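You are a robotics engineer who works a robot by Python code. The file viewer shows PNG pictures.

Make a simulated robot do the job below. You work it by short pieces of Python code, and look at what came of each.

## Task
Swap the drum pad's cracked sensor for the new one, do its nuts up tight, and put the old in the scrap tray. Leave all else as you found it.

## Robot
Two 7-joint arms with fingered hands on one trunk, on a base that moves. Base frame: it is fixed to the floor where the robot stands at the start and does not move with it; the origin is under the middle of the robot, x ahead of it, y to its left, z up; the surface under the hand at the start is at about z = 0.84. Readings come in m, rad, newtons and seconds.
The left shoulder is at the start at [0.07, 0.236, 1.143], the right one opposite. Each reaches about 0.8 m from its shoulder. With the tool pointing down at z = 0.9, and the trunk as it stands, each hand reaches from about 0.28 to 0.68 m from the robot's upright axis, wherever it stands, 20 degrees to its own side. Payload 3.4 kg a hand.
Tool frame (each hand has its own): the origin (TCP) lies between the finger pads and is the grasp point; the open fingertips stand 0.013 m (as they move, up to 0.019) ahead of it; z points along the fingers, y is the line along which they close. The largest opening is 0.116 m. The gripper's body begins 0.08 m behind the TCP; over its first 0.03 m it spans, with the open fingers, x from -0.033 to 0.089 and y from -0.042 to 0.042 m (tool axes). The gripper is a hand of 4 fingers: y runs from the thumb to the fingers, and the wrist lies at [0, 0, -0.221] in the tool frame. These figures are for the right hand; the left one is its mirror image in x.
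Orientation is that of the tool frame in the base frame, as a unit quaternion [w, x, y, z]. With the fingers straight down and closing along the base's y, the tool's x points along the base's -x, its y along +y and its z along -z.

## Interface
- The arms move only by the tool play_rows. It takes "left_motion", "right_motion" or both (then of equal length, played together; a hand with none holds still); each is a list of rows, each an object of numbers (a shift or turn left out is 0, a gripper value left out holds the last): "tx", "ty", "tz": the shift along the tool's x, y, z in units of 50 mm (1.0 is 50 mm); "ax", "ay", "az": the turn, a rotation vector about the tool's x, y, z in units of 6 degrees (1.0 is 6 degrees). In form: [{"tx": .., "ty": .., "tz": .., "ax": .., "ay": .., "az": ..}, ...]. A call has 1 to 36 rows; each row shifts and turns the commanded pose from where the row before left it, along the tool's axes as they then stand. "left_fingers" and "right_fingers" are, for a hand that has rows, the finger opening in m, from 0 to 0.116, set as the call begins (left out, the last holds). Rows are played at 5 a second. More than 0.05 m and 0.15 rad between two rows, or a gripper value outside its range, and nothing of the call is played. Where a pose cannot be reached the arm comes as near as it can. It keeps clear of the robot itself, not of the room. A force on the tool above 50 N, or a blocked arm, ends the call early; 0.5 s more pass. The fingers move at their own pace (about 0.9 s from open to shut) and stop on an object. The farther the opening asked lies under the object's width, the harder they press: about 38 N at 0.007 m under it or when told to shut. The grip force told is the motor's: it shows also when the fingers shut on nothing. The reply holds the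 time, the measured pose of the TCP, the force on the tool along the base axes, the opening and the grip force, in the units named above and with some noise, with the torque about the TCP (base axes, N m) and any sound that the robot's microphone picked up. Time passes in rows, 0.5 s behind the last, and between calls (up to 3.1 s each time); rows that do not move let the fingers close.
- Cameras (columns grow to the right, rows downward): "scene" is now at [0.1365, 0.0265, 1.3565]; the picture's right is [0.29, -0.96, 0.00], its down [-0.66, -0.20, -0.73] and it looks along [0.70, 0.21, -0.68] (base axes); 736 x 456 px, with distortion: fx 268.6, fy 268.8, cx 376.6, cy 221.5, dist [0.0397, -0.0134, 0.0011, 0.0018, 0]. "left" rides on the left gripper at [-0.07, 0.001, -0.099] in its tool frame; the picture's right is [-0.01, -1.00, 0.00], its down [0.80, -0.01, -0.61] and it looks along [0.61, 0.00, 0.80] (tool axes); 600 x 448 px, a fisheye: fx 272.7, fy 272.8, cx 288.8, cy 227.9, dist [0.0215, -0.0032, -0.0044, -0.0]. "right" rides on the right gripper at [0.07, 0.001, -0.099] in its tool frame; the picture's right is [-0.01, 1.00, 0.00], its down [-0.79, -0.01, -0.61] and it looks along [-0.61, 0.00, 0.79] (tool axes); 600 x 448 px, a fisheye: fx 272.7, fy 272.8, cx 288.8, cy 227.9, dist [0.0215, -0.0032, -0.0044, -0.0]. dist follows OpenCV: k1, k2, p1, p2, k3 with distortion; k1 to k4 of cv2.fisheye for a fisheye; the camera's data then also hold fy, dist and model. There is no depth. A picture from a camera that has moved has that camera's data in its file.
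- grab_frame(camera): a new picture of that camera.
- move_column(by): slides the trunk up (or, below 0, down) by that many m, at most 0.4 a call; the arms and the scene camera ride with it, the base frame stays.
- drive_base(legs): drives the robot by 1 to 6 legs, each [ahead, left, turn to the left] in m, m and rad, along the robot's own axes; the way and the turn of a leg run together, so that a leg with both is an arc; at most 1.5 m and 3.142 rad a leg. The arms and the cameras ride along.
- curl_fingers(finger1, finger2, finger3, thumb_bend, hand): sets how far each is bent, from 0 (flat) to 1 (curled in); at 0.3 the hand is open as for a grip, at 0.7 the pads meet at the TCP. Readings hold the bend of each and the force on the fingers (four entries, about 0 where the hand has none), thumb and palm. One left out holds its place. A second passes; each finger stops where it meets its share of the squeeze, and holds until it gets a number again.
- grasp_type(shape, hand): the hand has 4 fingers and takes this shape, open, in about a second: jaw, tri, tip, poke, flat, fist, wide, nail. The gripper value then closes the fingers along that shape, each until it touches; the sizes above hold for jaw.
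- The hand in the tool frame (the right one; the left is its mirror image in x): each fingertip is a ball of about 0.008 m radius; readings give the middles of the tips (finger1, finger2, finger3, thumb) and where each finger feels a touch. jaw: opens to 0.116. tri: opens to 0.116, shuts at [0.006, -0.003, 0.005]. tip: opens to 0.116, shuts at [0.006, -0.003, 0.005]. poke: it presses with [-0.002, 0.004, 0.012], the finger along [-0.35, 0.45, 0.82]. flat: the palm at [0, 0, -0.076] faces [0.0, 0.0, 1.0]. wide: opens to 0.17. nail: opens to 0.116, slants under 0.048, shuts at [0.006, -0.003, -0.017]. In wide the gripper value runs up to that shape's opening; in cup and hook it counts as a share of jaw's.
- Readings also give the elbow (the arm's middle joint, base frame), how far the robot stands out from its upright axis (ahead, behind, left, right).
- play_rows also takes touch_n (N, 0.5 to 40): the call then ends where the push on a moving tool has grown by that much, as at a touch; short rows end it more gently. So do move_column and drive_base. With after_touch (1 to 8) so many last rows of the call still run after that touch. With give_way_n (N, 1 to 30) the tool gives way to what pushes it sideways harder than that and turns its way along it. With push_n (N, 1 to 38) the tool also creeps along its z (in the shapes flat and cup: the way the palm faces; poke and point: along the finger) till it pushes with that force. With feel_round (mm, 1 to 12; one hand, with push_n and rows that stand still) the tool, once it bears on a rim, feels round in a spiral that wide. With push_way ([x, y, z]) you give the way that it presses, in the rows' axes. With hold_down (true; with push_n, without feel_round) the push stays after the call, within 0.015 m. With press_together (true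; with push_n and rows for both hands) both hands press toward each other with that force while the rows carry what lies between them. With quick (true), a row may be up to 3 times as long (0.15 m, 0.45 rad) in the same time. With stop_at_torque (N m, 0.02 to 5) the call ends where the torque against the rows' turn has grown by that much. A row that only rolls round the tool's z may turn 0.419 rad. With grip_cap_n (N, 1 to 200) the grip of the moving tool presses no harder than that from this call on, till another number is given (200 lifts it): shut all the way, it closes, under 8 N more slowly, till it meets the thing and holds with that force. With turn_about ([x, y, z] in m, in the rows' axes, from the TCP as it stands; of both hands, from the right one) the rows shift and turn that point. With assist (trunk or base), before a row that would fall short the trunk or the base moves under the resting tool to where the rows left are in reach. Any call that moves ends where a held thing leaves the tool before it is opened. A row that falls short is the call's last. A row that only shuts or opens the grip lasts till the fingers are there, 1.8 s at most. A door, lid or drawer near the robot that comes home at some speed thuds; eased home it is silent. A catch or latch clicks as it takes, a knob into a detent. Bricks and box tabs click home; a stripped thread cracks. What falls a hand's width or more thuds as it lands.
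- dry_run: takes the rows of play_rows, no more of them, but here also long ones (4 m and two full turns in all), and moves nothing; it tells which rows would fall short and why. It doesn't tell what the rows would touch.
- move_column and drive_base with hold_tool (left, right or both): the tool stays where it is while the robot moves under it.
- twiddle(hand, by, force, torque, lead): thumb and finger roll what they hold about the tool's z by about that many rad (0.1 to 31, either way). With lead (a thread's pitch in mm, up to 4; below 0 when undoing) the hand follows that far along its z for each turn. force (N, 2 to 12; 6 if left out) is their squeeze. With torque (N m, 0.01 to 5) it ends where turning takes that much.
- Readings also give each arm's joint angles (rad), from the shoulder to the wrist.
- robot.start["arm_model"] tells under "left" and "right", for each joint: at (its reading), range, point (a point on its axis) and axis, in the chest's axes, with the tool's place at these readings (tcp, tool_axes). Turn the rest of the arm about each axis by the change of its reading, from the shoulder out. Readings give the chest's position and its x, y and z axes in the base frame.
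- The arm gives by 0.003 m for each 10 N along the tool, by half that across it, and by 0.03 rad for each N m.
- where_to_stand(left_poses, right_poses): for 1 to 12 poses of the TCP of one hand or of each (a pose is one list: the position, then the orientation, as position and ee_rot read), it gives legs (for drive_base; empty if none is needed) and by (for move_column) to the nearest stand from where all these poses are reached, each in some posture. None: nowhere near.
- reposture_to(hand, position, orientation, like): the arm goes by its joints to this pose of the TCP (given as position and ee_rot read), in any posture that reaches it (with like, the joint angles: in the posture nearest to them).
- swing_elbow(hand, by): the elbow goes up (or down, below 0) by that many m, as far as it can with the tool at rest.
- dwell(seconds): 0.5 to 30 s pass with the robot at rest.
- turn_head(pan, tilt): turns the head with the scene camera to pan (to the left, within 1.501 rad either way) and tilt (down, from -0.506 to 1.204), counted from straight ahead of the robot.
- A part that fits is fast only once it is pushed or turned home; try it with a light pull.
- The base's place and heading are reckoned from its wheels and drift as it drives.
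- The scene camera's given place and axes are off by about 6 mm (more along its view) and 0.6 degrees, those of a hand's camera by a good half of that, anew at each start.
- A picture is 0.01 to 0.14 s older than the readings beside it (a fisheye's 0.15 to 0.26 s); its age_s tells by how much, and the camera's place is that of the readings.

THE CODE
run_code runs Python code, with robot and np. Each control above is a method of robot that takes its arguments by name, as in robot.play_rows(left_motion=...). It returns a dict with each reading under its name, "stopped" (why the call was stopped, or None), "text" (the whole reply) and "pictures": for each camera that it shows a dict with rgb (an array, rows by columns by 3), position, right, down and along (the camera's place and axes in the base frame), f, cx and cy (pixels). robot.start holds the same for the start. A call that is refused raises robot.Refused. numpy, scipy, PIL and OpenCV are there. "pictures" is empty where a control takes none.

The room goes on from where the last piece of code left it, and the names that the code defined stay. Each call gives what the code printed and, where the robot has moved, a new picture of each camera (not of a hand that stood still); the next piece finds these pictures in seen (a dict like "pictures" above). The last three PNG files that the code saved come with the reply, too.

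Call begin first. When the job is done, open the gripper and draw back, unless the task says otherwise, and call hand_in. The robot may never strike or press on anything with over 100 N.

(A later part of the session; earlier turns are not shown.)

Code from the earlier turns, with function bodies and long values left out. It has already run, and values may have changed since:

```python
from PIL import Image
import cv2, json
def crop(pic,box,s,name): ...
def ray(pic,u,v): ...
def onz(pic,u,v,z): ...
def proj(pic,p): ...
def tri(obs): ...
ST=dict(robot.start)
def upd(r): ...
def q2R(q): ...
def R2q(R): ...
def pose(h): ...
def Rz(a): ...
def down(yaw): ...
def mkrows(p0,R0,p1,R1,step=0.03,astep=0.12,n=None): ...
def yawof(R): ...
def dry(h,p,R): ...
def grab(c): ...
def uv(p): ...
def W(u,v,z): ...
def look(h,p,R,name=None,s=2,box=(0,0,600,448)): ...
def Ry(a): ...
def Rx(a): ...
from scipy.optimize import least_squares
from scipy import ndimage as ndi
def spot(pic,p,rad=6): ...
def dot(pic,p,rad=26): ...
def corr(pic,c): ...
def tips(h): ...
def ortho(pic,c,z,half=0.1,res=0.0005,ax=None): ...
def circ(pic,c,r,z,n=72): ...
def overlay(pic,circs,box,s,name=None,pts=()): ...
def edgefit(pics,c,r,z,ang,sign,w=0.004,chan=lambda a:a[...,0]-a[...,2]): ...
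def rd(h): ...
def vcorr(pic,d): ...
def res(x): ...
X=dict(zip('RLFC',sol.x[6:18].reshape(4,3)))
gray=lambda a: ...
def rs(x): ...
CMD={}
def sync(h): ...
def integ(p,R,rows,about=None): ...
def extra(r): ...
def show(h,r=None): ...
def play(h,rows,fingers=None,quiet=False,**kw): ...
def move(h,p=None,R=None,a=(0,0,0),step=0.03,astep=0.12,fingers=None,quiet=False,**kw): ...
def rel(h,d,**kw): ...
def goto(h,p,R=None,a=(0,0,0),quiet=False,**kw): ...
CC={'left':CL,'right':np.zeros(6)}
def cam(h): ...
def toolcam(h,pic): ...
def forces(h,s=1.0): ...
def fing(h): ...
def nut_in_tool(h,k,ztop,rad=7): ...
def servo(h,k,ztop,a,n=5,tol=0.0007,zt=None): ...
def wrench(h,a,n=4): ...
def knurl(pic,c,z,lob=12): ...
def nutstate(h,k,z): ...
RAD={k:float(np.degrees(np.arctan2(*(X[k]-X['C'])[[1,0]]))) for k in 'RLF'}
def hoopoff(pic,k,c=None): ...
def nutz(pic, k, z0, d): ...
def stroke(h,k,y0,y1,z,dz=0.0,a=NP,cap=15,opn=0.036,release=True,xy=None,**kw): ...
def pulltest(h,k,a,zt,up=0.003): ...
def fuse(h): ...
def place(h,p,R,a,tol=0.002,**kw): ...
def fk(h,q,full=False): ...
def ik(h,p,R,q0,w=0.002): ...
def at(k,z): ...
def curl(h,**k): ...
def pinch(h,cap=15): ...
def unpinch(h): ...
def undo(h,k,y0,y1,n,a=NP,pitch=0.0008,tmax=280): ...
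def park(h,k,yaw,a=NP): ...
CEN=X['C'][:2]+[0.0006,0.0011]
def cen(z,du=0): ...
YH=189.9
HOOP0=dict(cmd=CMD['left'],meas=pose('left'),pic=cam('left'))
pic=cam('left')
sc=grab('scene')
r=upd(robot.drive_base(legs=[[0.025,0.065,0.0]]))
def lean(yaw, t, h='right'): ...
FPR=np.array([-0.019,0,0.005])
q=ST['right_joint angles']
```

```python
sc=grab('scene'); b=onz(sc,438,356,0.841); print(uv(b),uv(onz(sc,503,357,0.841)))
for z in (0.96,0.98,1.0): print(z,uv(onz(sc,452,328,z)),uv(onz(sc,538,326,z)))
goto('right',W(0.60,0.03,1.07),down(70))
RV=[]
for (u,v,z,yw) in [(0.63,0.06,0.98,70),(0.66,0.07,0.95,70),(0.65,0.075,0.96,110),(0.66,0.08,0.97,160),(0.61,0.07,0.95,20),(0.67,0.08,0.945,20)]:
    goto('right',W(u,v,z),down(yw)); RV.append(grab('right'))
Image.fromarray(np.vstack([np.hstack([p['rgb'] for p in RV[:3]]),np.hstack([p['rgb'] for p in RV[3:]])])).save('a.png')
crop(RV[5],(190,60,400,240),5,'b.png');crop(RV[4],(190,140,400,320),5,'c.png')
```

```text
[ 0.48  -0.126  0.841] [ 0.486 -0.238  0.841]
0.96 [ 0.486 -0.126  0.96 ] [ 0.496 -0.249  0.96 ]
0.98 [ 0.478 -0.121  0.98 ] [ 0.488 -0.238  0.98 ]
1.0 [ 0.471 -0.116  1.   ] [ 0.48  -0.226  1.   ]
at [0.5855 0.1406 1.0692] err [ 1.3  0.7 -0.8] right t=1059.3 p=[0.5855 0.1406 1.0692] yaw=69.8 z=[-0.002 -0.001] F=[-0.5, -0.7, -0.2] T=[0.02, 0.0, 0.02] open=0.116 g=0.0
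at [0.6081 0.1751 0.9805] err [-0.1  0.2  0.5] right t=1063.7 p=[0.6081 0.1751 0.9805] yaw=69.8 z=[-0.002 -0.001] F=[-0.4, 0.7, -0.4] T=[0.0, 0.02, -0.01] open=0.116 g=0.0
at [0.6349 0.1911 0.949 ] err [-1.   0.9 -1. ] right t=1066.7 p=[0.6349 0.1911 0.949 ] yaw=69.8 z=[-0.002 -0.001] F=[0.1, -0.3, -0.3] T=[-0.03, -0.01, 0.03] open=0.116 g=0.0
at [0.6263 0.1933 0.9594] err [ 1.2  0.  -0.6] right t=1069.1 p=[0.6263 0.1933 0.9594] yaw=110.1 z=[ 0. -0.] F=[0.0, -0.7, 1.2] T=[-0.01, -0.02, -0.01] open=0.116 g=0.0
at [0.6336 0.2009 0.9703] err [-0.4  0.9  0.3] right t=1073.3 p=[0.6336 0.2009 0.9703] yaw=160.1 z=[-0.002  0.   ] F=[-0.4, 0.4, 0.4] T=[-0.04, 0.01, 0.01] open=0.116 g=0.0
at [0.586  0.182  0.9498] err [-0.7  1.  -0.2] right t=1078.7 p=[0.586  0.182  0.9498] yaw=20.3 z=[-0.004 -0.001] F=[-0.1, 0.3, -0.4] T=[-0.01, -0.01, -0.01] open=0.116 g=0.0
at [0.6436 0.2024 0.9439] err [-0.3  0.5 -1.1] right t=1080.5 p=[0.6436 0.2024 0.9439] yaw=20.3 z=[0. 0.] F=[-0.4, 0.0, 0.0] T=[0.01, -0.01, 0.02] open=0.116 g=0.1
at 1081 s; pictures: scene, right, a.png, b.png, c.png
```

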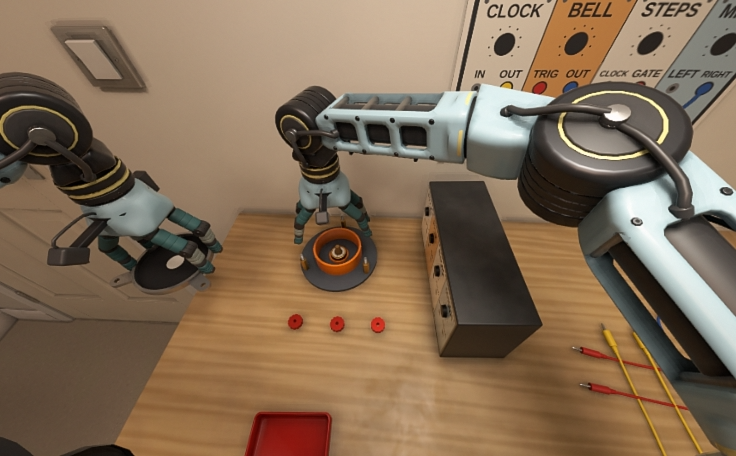

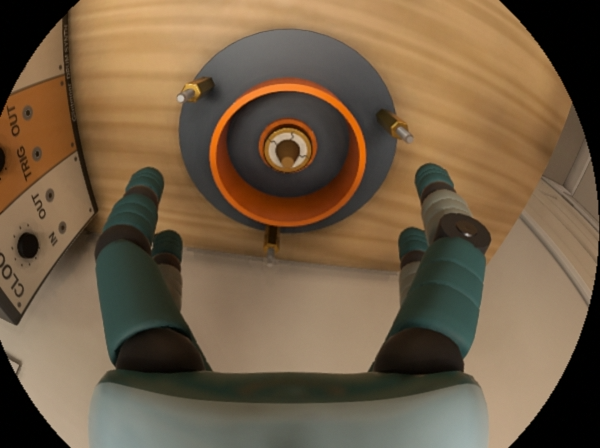

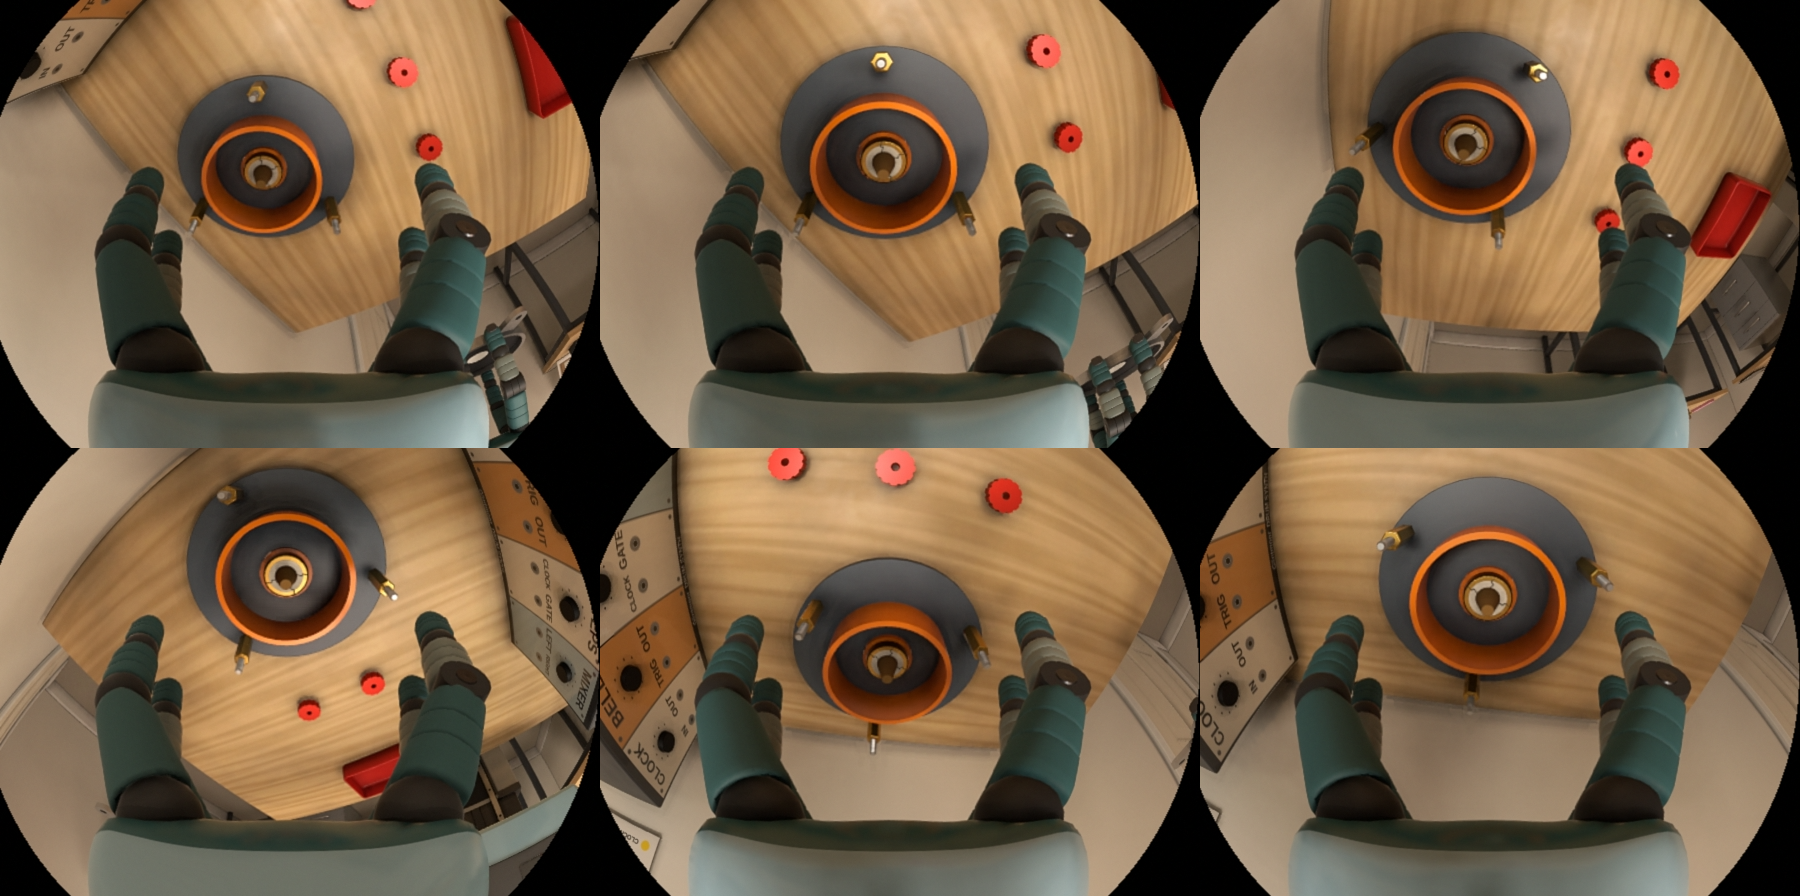

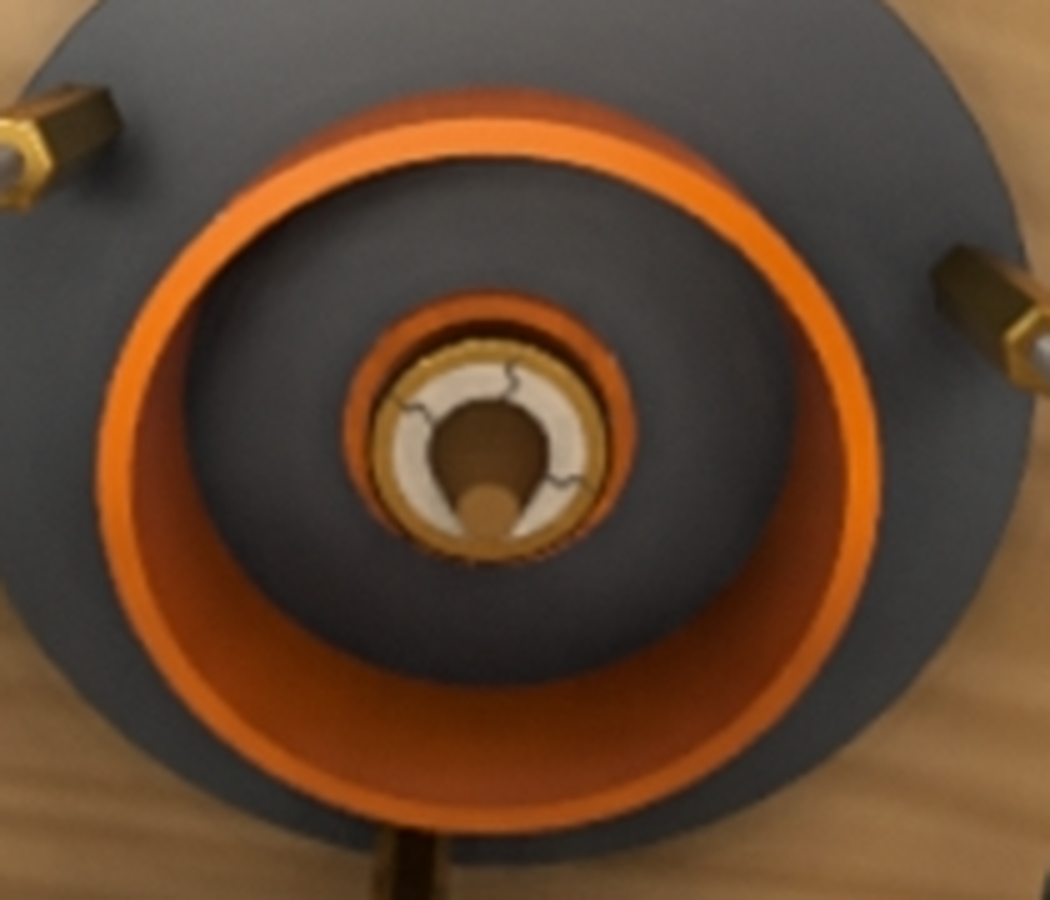

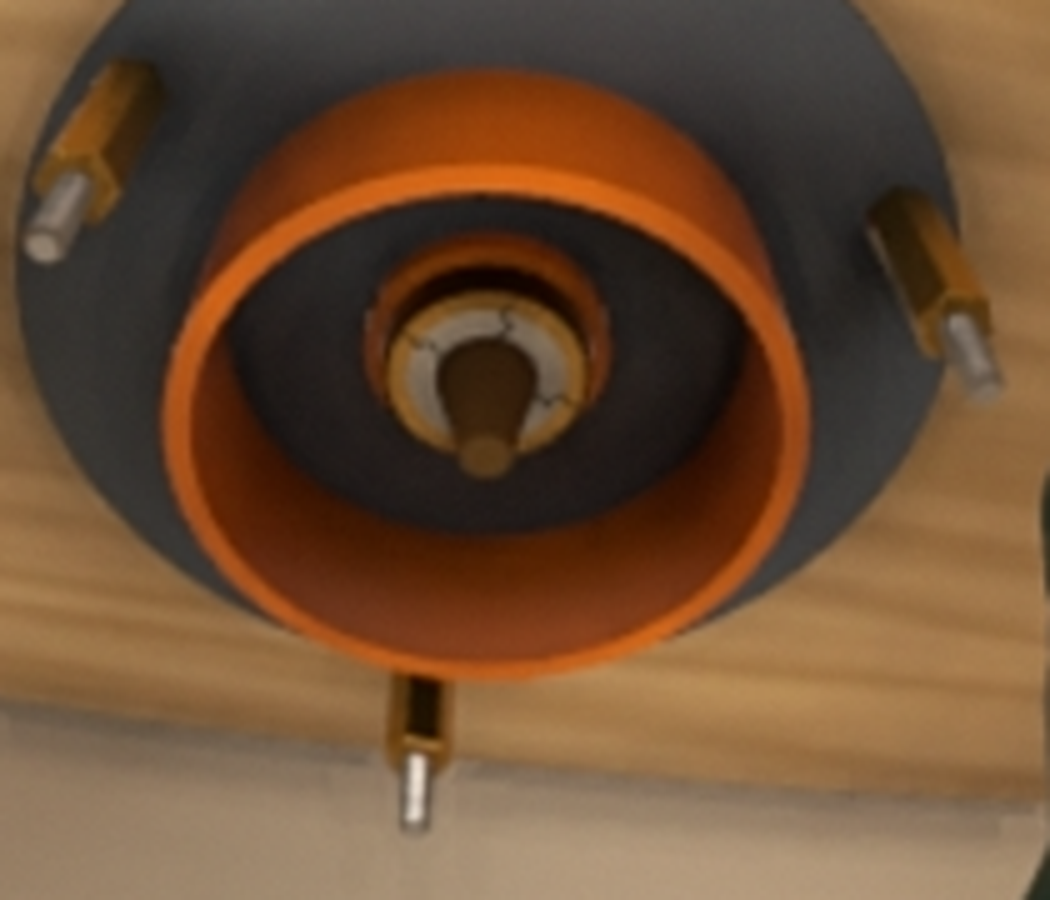

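```python
redc=lambda a:a[...,0]
def nuttop(pic,c,z=0.851):
    # centre of the hole of a lying nut
    u,v=proj(pic,[c[0],c[1],z])[0]; rad=9; ui,vi=int(round(u)),int(round(v))
    if not(15<ui<585 and 15<vi<360): return None
    w=pic['rgb'][vi-rad:vi+rad+1,ui-rad:ui+rad+1].astype(float); g=ndi.gaussian_filter(w[...,0],0.7)
    if (w[...,0]>1.7*w[...,1]).mean()<0.7: return None
    inner=g[3:-3,3:-3]; j,i=np.unravel_index(inner.argmin(),inner.shape); j+=3;i+=3
    bg=np.median(g); m=np.clip((bg+g[j,i])/2+0.2*(bg-g[j,i])-g,0,None); m=np.minimum(m,0.35*(bg-g[j,i]))
    yy,xx=np.mgrid[:g.shape[0],:g.shape[1]]; m[(yy-j)**2+(xx-i)**2>36]=0
    return np.array([ui-rad+(m*xx).sum()/m.sum(),vi-rad+(m*yy).sum()/m.sum()])
c0,e=tri([(RV[5],190+488/5-.4,60+474/5-.4),(RV[4],190+486/5-.4,140+430/5-.4)]); print('rim centre approx',c0)
print('cone top',tri([(RV[5],190+489/5-.4,60+514/5-.4),(RV[4],190+486/5-.4,140+457/5-.4)]))
NUT={'L':onz(RV[4],404,48,0.851),'R':onz(RV[4],295.5,19,0.851),'F':onz(RV[4],185,14,0.851)}; print({k:uv(v) for k,v in NUT.items()})
def rays(pic,m):
    K=np.array([[pic['f'],0,pic['cx']],[0,pic['fy'],pic['cy']],[0,0,1.]])
    xy=cv2.fisheye.undistortPoints(np.array(m,float).reshape(-1,1,2),K,np.array(pic['dist'],float).reshape(4,1))[:,0]
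    return np.c_[xy,np.ones(len(xy))]
def hit(pic,n,z):
    d=n@np.stack([pic['right'],pic['down'],pic['along']]); o=np.array(pic['position']); return o+d*((z-o[2])/d[:,2])[:,None]
def edges(pic,c,r,z,sign,w,chan,ang=np.arange(0,360,8),gmin=1.0):
    O=edgefit([pic],c,r,z,ang,sign,w=w,chan=chan); return np.array([m for p,m,g in O if g>gmin and m[1]<350])
CR=np.zeros(6); pc=np.r_[CEN,0.884,0.0445,0.0485]; DR=np.zeros((6,6))
for it,w in enumerate((0.006,0.003,0.002)):
    E=[];NO=[]
    for i,pic in enumerate(RV):
        q=corr(vcorr(pic,DR[i]),CR)
        E.append((rays(pic,edges(q,pc[:2],pc[3],pc[2],1,w,redc)),rays(pic,edges(q,pc[:2],pc[4],pc[2],-1,w,redc))))
        for k in 'LRF':
            s=nuttop(q,NUT[k])
            if s is not None: NO.append((i,k,s))
    def res(x):
        c=x[:6];pc=x[6:11];N=dict(zip('LRF',x[11:20].reshape(3,3)));D=x[20:].reshape(-1,6);out=[]
        qs=[corr(vcorr(RV[i],D[i]),c) for i in range(len(RV))]
        for q,(a,b) in zip(qs,E):
            out+=[(np.linalg.norm(hit(q,a,pc[2])[:,:2]-pc[:2],axis=1)-pc[3])/0.0003,(np.linalg.norm(hit(q,b,pc[2])[:,:2]-pc[:2],axis=1)-pc[4])/0.0003]
        out+=[(proj(qs[i],N[k])[0]-s)/0.5 for i,k,s in NO]
        return np.concatenate(out+[c[:3]/0.004,c[3:]/0.007,(D[:,:3]/0.0007).ravel(),(D[:,3:]/0.002).ravel(),[(N[k][2]-0.8505)/0.001 for k in N]])
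    s=least_squares(res,np.r_[CR,pc,np.ravel([NUT[k] for k in 'LRF']),DR.ravel()],loss='soft_l1',x_scale=0.001)
    CR=s.x[:6];pc=s.x[6:11];NUT=dict(zip('LRF',s.x[11:20].reshape(3,3)));DR=s.x[20:].reshape(-1,6)
    print(CR.round(4),pc.round(4),{k:v.round(4) for k,v in NUT.items()},len(NO),np.median(np.abs(s.fun)).round(2))
CC['right']=CR; RC=[corr(vcorr(RV[i],DR[i]),CR) for i in range(6)]
print('cone top',tri([(RC[5],190+489/5-.4,60+514/5-.4),(RC[4],190+486/5-.4,140+457/5-.4)]))
print('disc top',tri([(RC[5],190+489/5-.4,60+450/5-.4),(RC[4],190+487/5-.4,140+377/5-.4)]))
c=pc[:2]; cs=[(c,pc[3],pc[2]),(c,0.004,0.884),(c,0.0175,0.857),(c,0.009,0.857),(c,0.0225,0.85),(c,0.019,0.85),(c,pc[3],0.845)]
overlay(RC[4],cs,np.array([225,165,350,285]),8,'a.png');overlay(RC[5],cs,np.array([225,90,350,210]),8,'b.png');
```

```text
rim centre approx [0.63661571 0.19816031 0.88712755]
cone top (array([0.64193433, 0.20010177, 0.88634268]), [0.0004, 0.0004])
{'L': array([0.522, 0.138, 0.851]), 'R': array([0.521, 0.061, 0.851]), 'F': array([ 0.523, -0.015,  0.851])}
[ 0.0004 -0.0058  0.0082 -0.0061  0.0002 -0.0008] [0.6415 0.1999 0.8807 0.0439 0.0481] {'L': array([0.4905, 0.2302, 0.8505]), 'R': array([0.5036, 0.1561, 0.8508]), 'F': array([0.5182, 0.086 , 0.8505])} 11 0.29
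[ 0.0003 -0.0062  0.0076 -0.0071  0.0001 -0.0006] [0.6416 0.2    0.88   0.0442 0.0484] {'L': array([0.4902, 0.2298, 0.8509]), 'R': array([0.5031, 0.1559, 0.8504]), 'F': array([0.5181, 0.0856, 0.8505])} 11 0.22
[ 0.0004 -0.0065  0.0079 -0.0081 -0.0003 -0.0011] [0.6416 0.2    0.8799 0.0442 0.0484] {'L': array([0.4905, 0.2297, 0.851 ]), 'R': array([0.5034, 0.1559, 0.8504]), 'F': array([0.5185, 0.0858, 0.8505])} 11 0.32
cone top (array([0.64128396, 0.19996048, 0.87971362]), [0.0, 0.0])
disc top (array([0.64057254, 0.19967123, 0.8601622 ]), [0.0001, 0.0001])
at 1081 s; pictures: a.png, b.png
```

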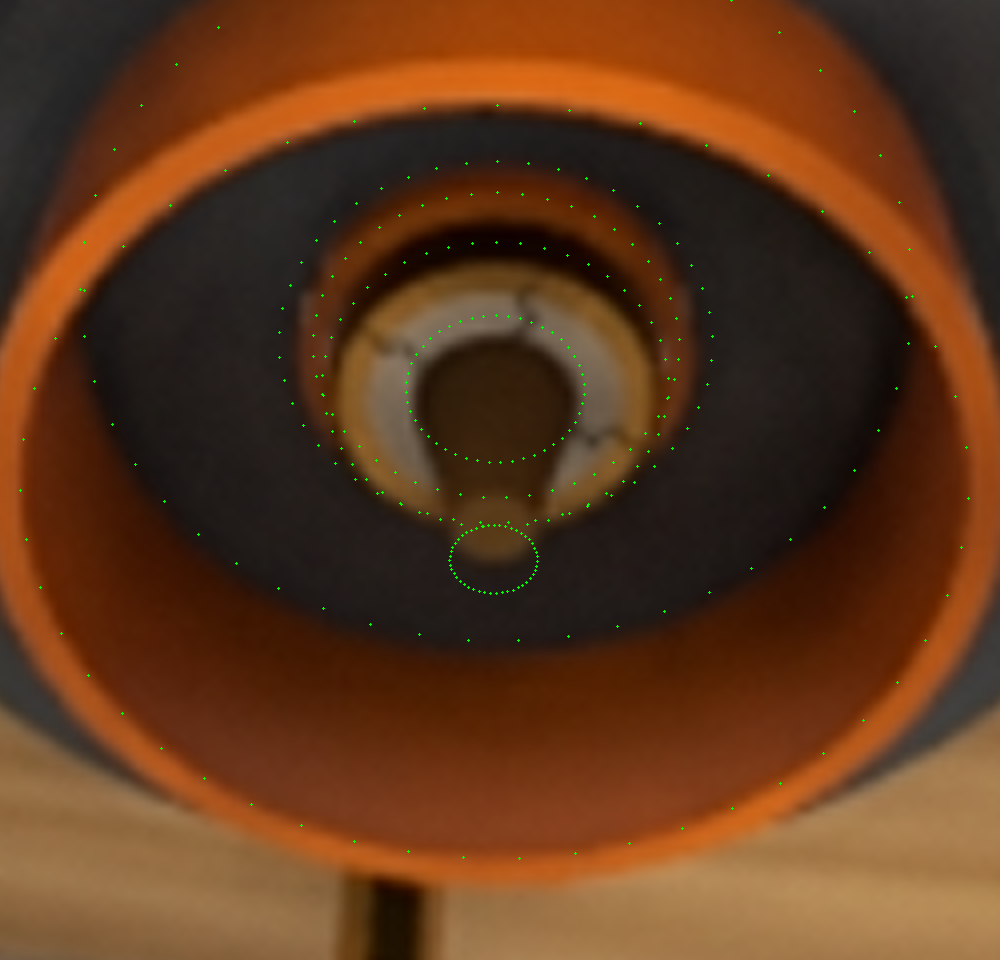

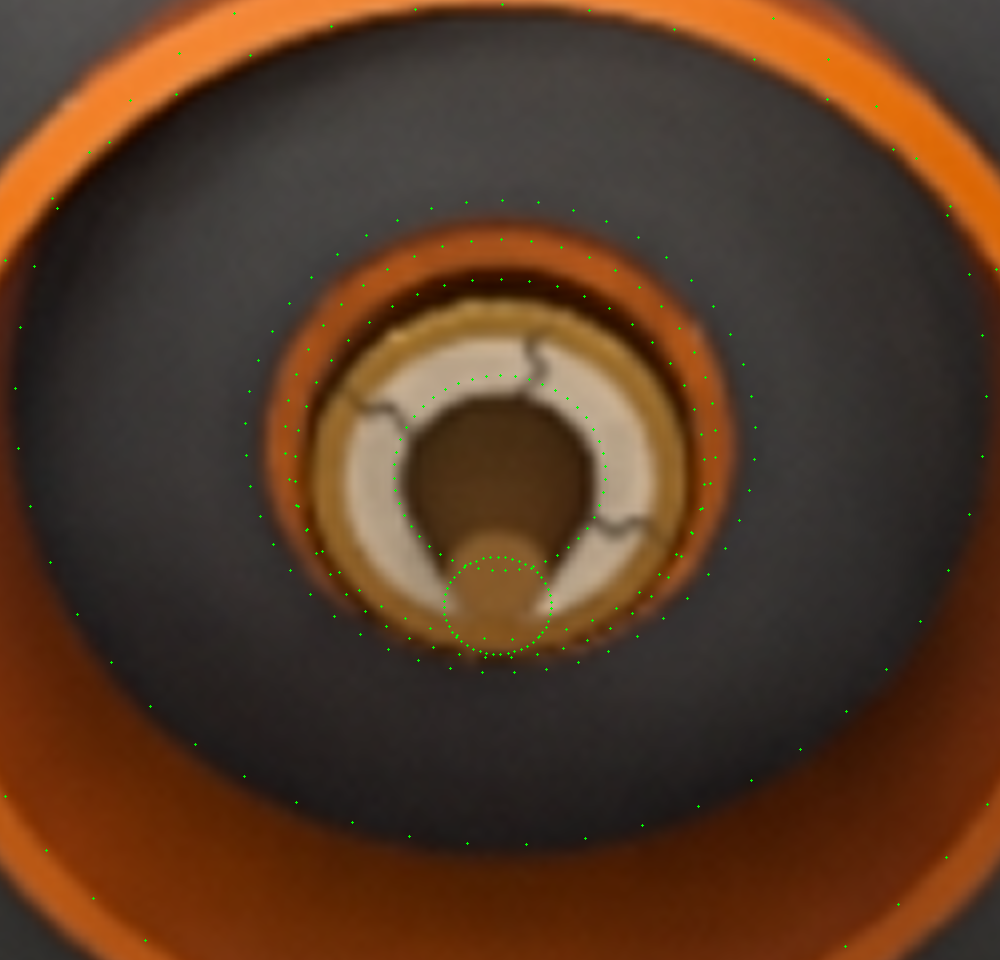

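```python
tiles=[]
SH=np.r_[pc[:2]-X['C'][:2],0]
for k in 'RLF':
    row=[]
    for q in RC:
        c=proj(q,X[k]+SH)[0]; M=np.array([[8,0,90-8*c[0]],[0,8,90-8*c[1]]],float); t=cv2.warpAffine(q['rgb'],M,(180,180),flags=cv2.INTER_CUBIC)
        cv2.drawMarker(t,(90,90),(0,255,0),cv2.MARKER_CROSS,10,1); row.append(t)
    tiles.append(np.hstack(row))
Image.fromarray(np.vstack(tiles)).save('a.png')
goto('right',W(0.65,0.06,0.97),down(70))
play('right',[{}]*5,fingers=0.03,grip_cap_n=40,quiet=True); pic=cam('right'); p,R=pose('right')
overlay(pic,[],np.array([200,120,380,290]),5,'b.png',pts=[p+R@t for t in tips('right')]); fing('right')
for i in range(3): curl('right',finger1=0.02,thumb_bend=0.02,finger2=0.59,finger3=0.59)
fing('right')
```

```text
at [0.6294 0.1787 0.9691] err [ 1.5  0.2 -0.9] right t=1084.7 p=[0.6294 0.1787 0.9691] yaw=70.0 z=[0.002 0.001] F=[0.6, 0.7, -0.9] T=[0.03, 0.03, 0.01] open=0.116 g=0.1
   tips [[0.0189, 0.0229, 0.0048], [-0.0189, 0.0232, 0.0046], [-0.0187, -0.0227, 0.0044], [0.019, -0.0225, 0.0049]] ff [0.0, 0.0, 0.0, 0.0, 0.0, 0.1] bend [0.6, 0.6, 0.6, 0.6] {}
   tips [[0.0194, 0.0908, -0.0102], [-0.0186, 0.0241, 0.0053], [-0.0183, -0.0242, 0.0046], [0.0183, -0.0907, -0.0095]] ff [0.0, 0.0, 0.0, 0.1, 0.0, 0.0] bend [0.01, 0.59, 0.59, 0.0] {}
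at 1092 s; pictures: scene, right, a.png, b.png
```

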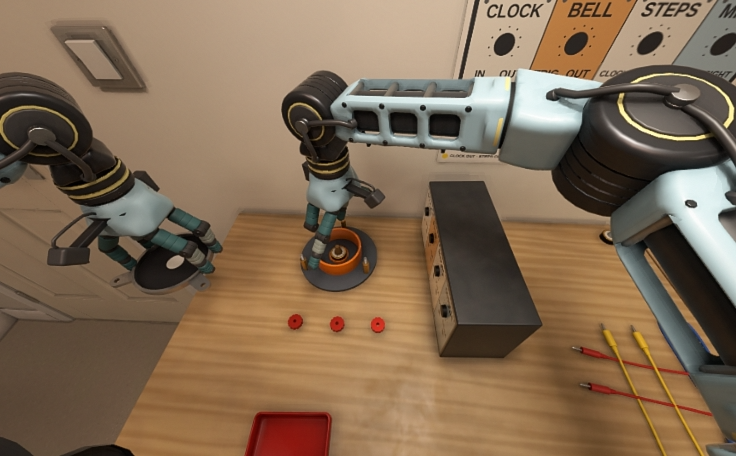

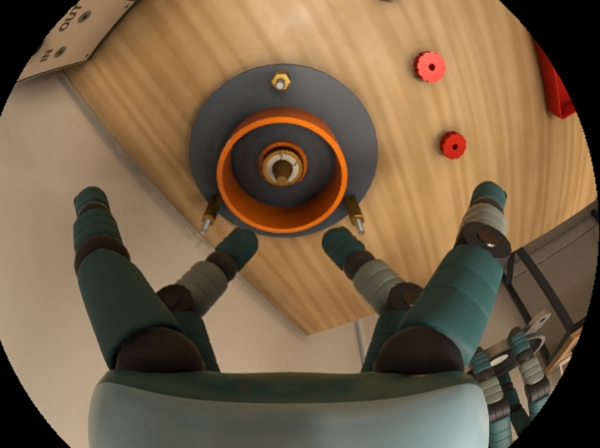

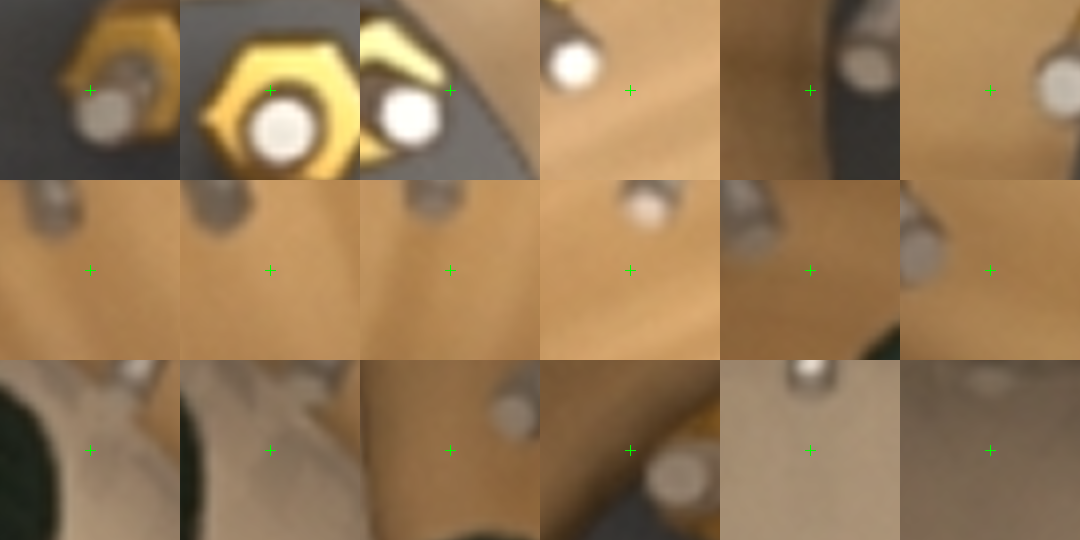

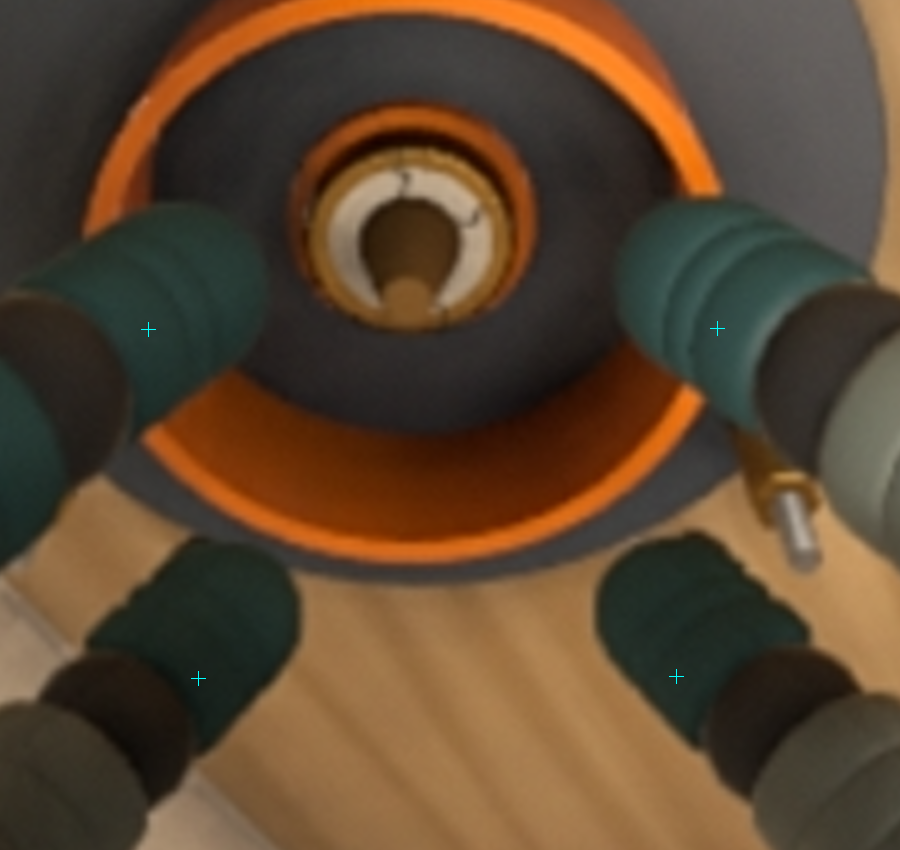

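```python
man={'R':{0:(104,116),1:(101,130),2:(51,117),3:(35,65),4:(148,68),5:(165,87)},'L':{3:(108,28),5:(20,75),4:(35,58)},'F':{2:(153,53),3:(137,117),0:(118,38)}}
SO=[(i,k,proj(RC[i],X[k]+SH)[0]+(np.array(t)-90)/8) for k,d in man.items() for i,t in d.items()]
def res(x):
    c=x[:6];pc=x[6:11];yaw=x[11];D=x[12:].reshape(-1,6);out=[]
    qs=[corr(vcorr(RV[i],D[i]),c) for i in range(len(RV))]
    for q,(a,b) in zip(qs,E):
        out+=[(np.linalg.norm(hit(q,a,pc[2])[:,:2]-pc[:2],axis=1)-pc[3])/0.0004,(np.linalg.norm(hit(q,b,pc[2])[:,:2]-pc[:2],axis=1)-pc[4])/0.0004]
    S={k:np.r_[pc[:2]+0.0745*np.array([np.cos(np.radians(RAD[k])+yaw),np.sin(np.radians(RAD[k])+yaw)]),0.9021] for k in 'RLF'}
    out+=[(proj(qs[i],S[k])[0]-s)/0.4 for i,k,s in SO]
    return np.concatenate(out+[c[:3]/0.004,c[3:]/0.007,(D[:,:3]/0.0007).ravel(),(D[:,3:]/0.002).ravel()])
s=least_squares(res,np.r_[np.zeros(6),pc[:2],0.888,pc[3:],0,np.zeros(36)],x_scale=0.001)
CR=s.x[:6];pc=s.x[6:11];DR=s.x[12:].reshape(-1,6); print(CR.round(4),pc.round(4),np.degrees(s.x[11]),np.median(np.abs(s.fun)),DR.std(0).round(4))
CC['right']=CR; RC=[corr(vcorr(RV[i],DR[i]),CR) for i in range(6)]
print([ (proj(RC[i],np.r_[pc[:2]+0.0745*np.array([np.cos(np.radians(RAD[k])),np.sin(np.radians(RAD[k]))]),0.9021])[0]-o).round(1).tolist() for i,k,o in SO])
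print('cone top',tri([(RC[5],190+489/5-.4,60+514/5-.4),(RC[4],190+486/5-.4,140+457/5-.4)]))
print('nut L',tri([(RC[0],429.5,147),(RC[1],469.5,138),(RC[2],440,153),(RC[3],309.5,263.5),(RC[4],404.5,48)]))
pic=cam('right'); p,R=pose('right')
overlay(pic,[],np.array([200,120,380,290]),5,'b.png',pts=[p+R@t for t in tips('right')]);
c=pc[:2]; cs=[(c,pc[3],pc[2]),(c,0.004,pc[2]),(c,0.016,0.864),(c,0.008,0.864),(c,0.0205,0.856),(c,0.0175,0.856),(c,pc[3],0.848)]
overlay(RC[4],cs,np.array([225,165,350,285]),8,'a.png');overlay(RC[5],cs,np.array([225,90,350,210]),8,'c.png');
```

```text
[ 0.0002 -0.0016 -0.0041 -0.0085 -0.0002 -0.0016] [0.6425 0.2001 0.8853 0.046  0.0505] -0.35631048110963287 0.2579091999146141 [0.0006 0.0005 0.0005 0.0006 0.0003 0.0007]
[[-0.3, -0.6], [-0.8, 0.0], [-0.6, -0.7], [-0.1, -0.6], [-0.6, 0.3], [-0.6, 0.8], [0.4, 0.1], [-0.2, -0.6], [0.1, -0.4], [0.1, 0.9], [-0.5, 0.5], [0.8, 0.6]]
cone top (array([0.6421356 , 0.20008297, 0.88522997]), [0.0, 0.0])
nut L (array([0.50777189, 0.20084677, 0.88968051]), [0.0099, 0.0092, 0.0527, 0.0238, 0.0218])
at 1092 s; pictures: b.png, a.png, c.png
```

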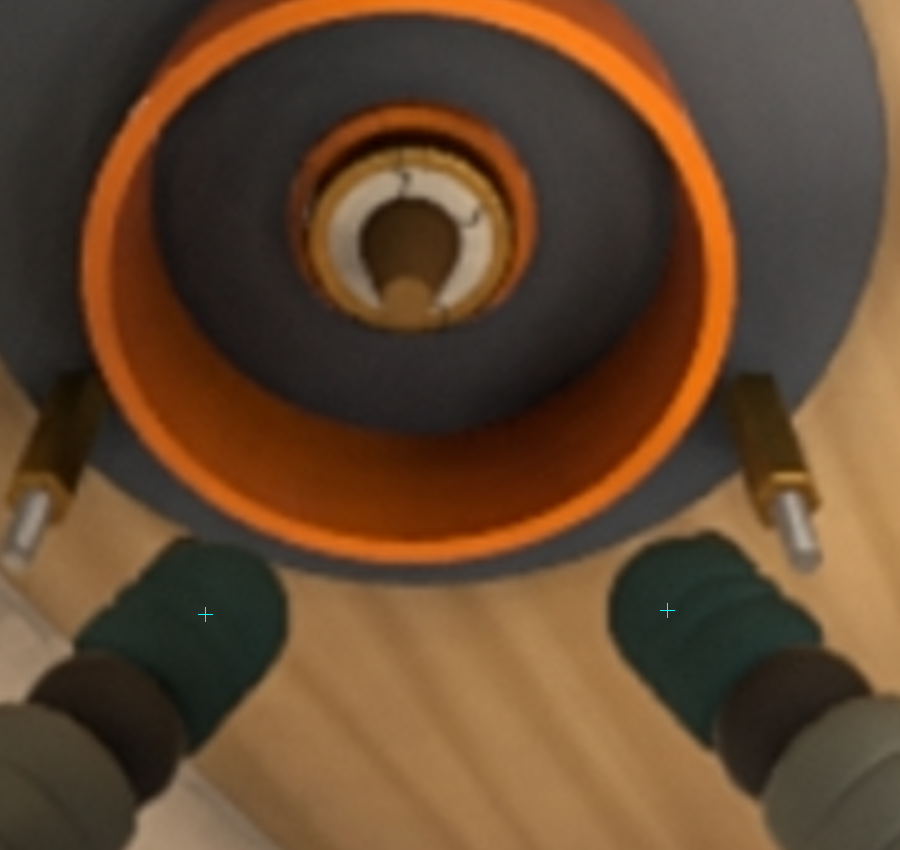

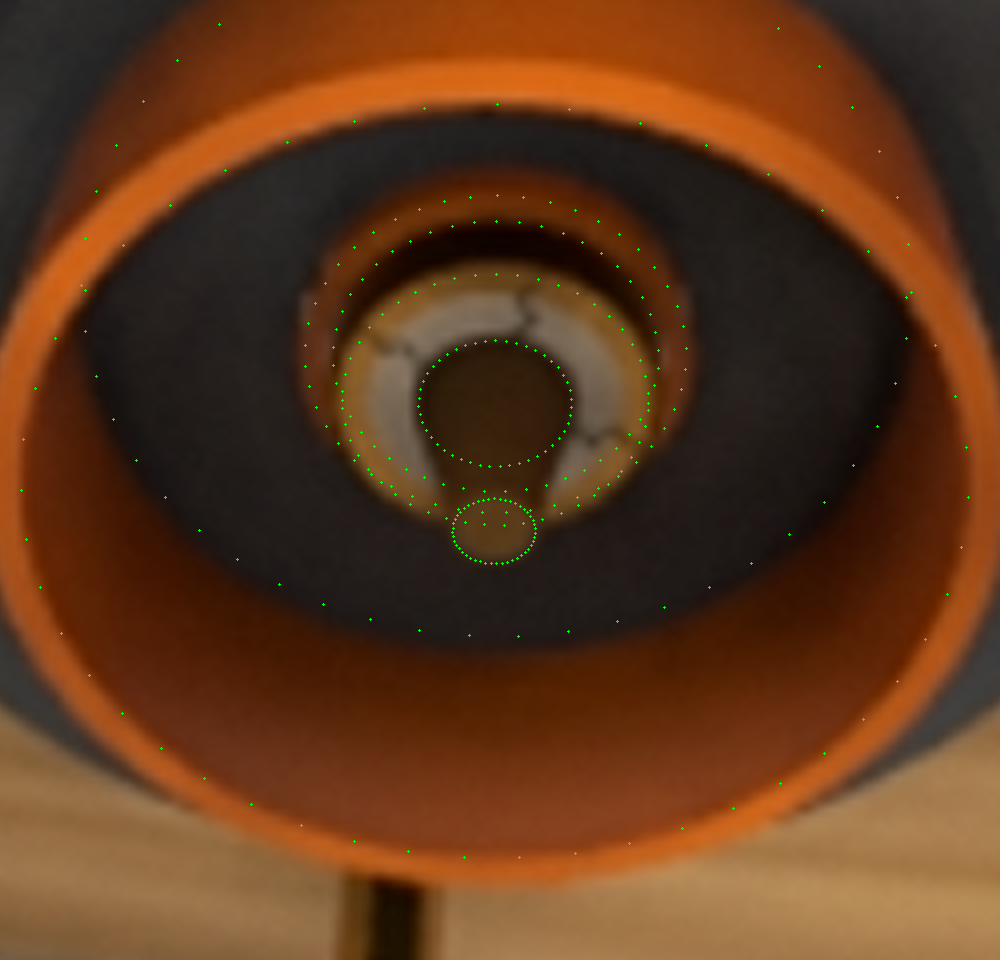

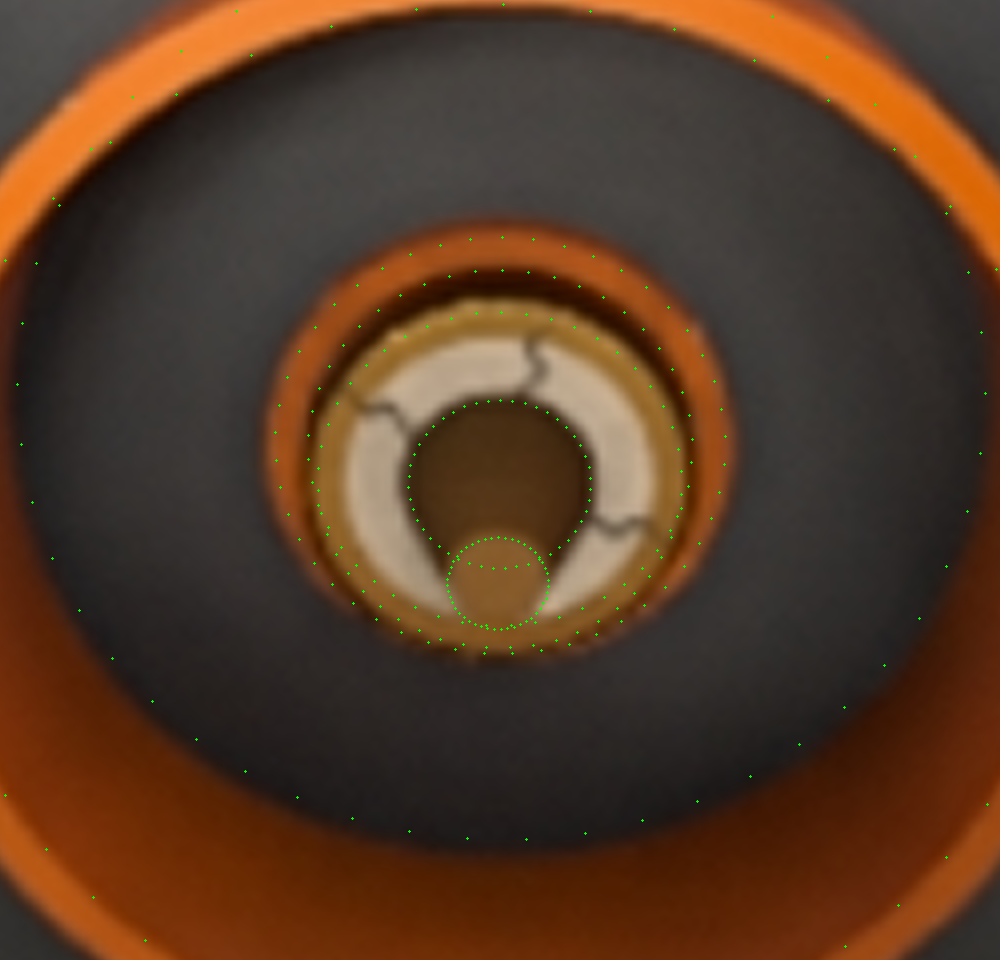

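```python
CEN=pc[:2].copy(); ZR=pc[2]; RI=pc[3]; RO=pc[4]
def rimfit(pic,c=None,ang=np.arange(0,360,6)):
    c=CEN if c is None else c
    for w in (0.005,0.002):
        a=hit(pic,rays(pic,edges(pic,c,RI,ZR,1,w,redc,ang,2.0)),ZR)[:,:2]; b=hit(pic,rays(pic,edges(pic,c,RO,ZR,-1,w,redc,ang,2.0)),ZR)[:,:2]
        s=least_squares(lambda x:np.r_[np.linalg.norm(a-x,axis=1)-RI,np.linalg.norm(b-x,axis=1)-RO],c,loss='cauchy',f_scale=0.0003,x_scale=0.001); c=s.x
    return c
RL=lean(70,12)
goto('right',cen(0.93),RL,a=FPR); pic=cam('right'); print(rimfit(pic)-CEN)
goto('right',cen(0.90),RL,a=FPR,step=0.008,touch_n=3); pic=cam('right'); print(rimfit(pic)-CEN)
r=move('right',cen(0.875),a=FPR,step=0.002,touch_n=2.5); print(forces('right'),ST['right_finger forces'])
pic=cam('right'); print(rimfit(pic)-CEN); p,R=pose('right'); print(p+R@FPR-cen(0.875))
overlay(pic,[(CEN,0.004,ZR),(CEN,RI,ZR)],np.array([170,130,410,330]),4.5,'a.png',pts=[p+R@t for t in tips('right')]);
```

```text
at [0.6427 0.1981 0.928 ] err [ 0.2 -2.  -2. ] right t=1095.4 p=[0.636  0.1797 0.929 ] yaw=70.0 z=[0.067 0.195] F=[0.0, 0.0, 1.9] T=[-0.02, 0.03, 0.03] open=0.1666 g=0.1
[-0.00098434 -0.0019128 ]
at [0.6423 0.1999 0.9004] err [-0.2 -0.2  0.4] right t=1097.8 p=[0.6356 0.1815 0.9014] yaw=70.0 z=[0.067 0.195] F=[-0.3, 0.8, -0.2] T=[0.02, -0.01, 0.0] open=0.1666 g=0.0
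[-0.00130228 -0.00135708]
right t=1101.1 p=[0.6347 0.1815 0.8747] yaw=70.0 z=[0.067 0.195] F=[-0.1, 0.0, 1.2] T=[-0.03, -0.02, 0.03] open=0.1666 g=0.1 | left_touch: [[-0.0173, 0.053, 0.0021], [0.0156, 0.0487, 0.003], [0.0156, -0.0479, 0.0032], [-0.0179, -0.0508, 0.0033]]
[ 0.2  -0.41 -0.19] [0.1, 0.0, 0.1, 0.1, 0.1, 0.1]
[-0.00057399 -0.00022405]
[-0.00111598 -0.00026197 -0.00117137]
at 1102 s; pictures: scene, right, a.png
```

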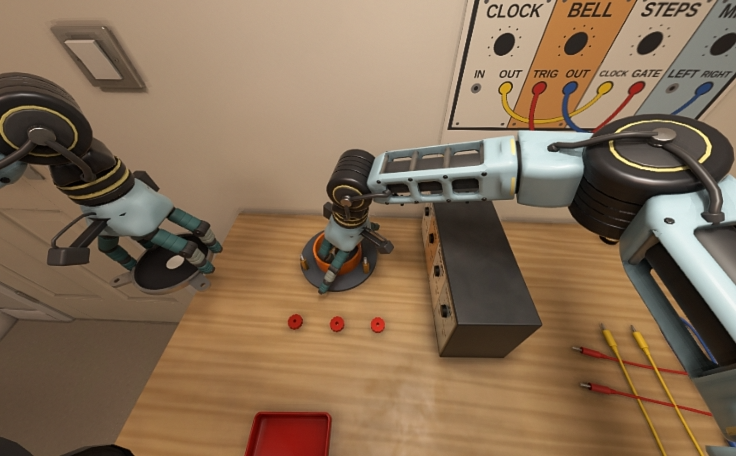

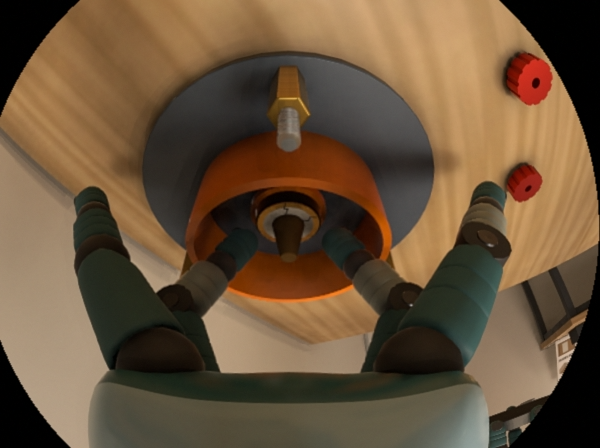

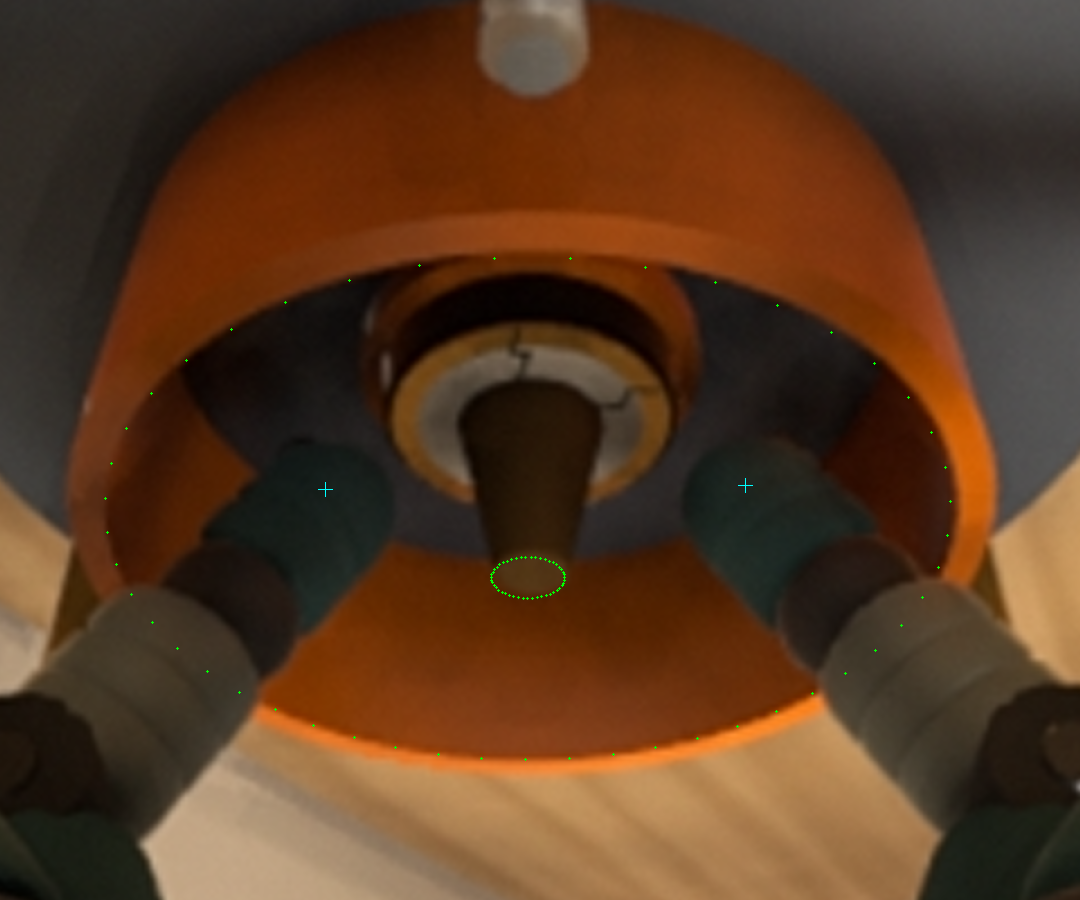

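```python
def extra(r): 
    keys=list(robot.start.keys())+['left_mean','right_mean','left joints allow','right joints allow','left_touch','right_touch']
    return ' / '.join(l for l in r['text'].split('\n') if not any(l.startswith(k) for k in keys))
play('right',[{}]*1,grip_cap_n=26,quiet=True)
r=curl('right',finger2=0.85,finger3=0.85); r=rd('right'); r=rd('right'); fing('right'); print(r['right_mean force'])
OLD0=dict(cmd=CMD['right'],meas=pose('right'),pic=cam('right'))
for i in range(4):
    r=rel('right',[0,0,0.004],step=0.001,quiet=True); F=forces('right',0.5); print(pose('right')[0],F,ST['right_finger forces'],extra(r))
    if F[2]<-4: break
pic=cam('right'); crop(OLD0['pic'],(170,130,410,330),4.5,'a.png'); crop(pic,(170,130,410,330),4.5,'b.png')
```

```text
tips [[0.0194, 0.0908, -0.0102], [-0.0187, 0.011, 0.0024], [-0.0193, -0.0108, 0.0021], [0.0183, -0.0907, -0.0095]] ff [0.0, 8.1, 8.2, 0.0, 0.0, 0.1] bend [0.01, 0.69, 0.69, 0.0] {'right_touch': [None, [-0.0191, 0.0064, 0.0034], [-0.0191, -0.0057, 0.003], None]}
[0.05, 0.0, 0.09]
[0.6372 0.1816 0.8786] [ 0.14  0.67 -0.27] [0.1, 8.1, 8.1, 0.0, 0.0, 0.1] 
[0.6357 0.1819 0.885 ] [ 0.05  0.33 -0.07] [0.1, 8.0, 8.0, 0.0, 0.1, 0.0] 
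[0.6365 0.1814 0.8879] [0.08 0.08 0.54] [0.0, 8.1, 8.1, 0.0, 0.0, 0.1] 
[0.637  0.1822 0.8927] [0.12 0.12 0.  ] [0.1, 8.1, 8.1, 0.0, 0.0, 0.0]
at 1114 s; pictures: scene, right, a.png, b.png
```

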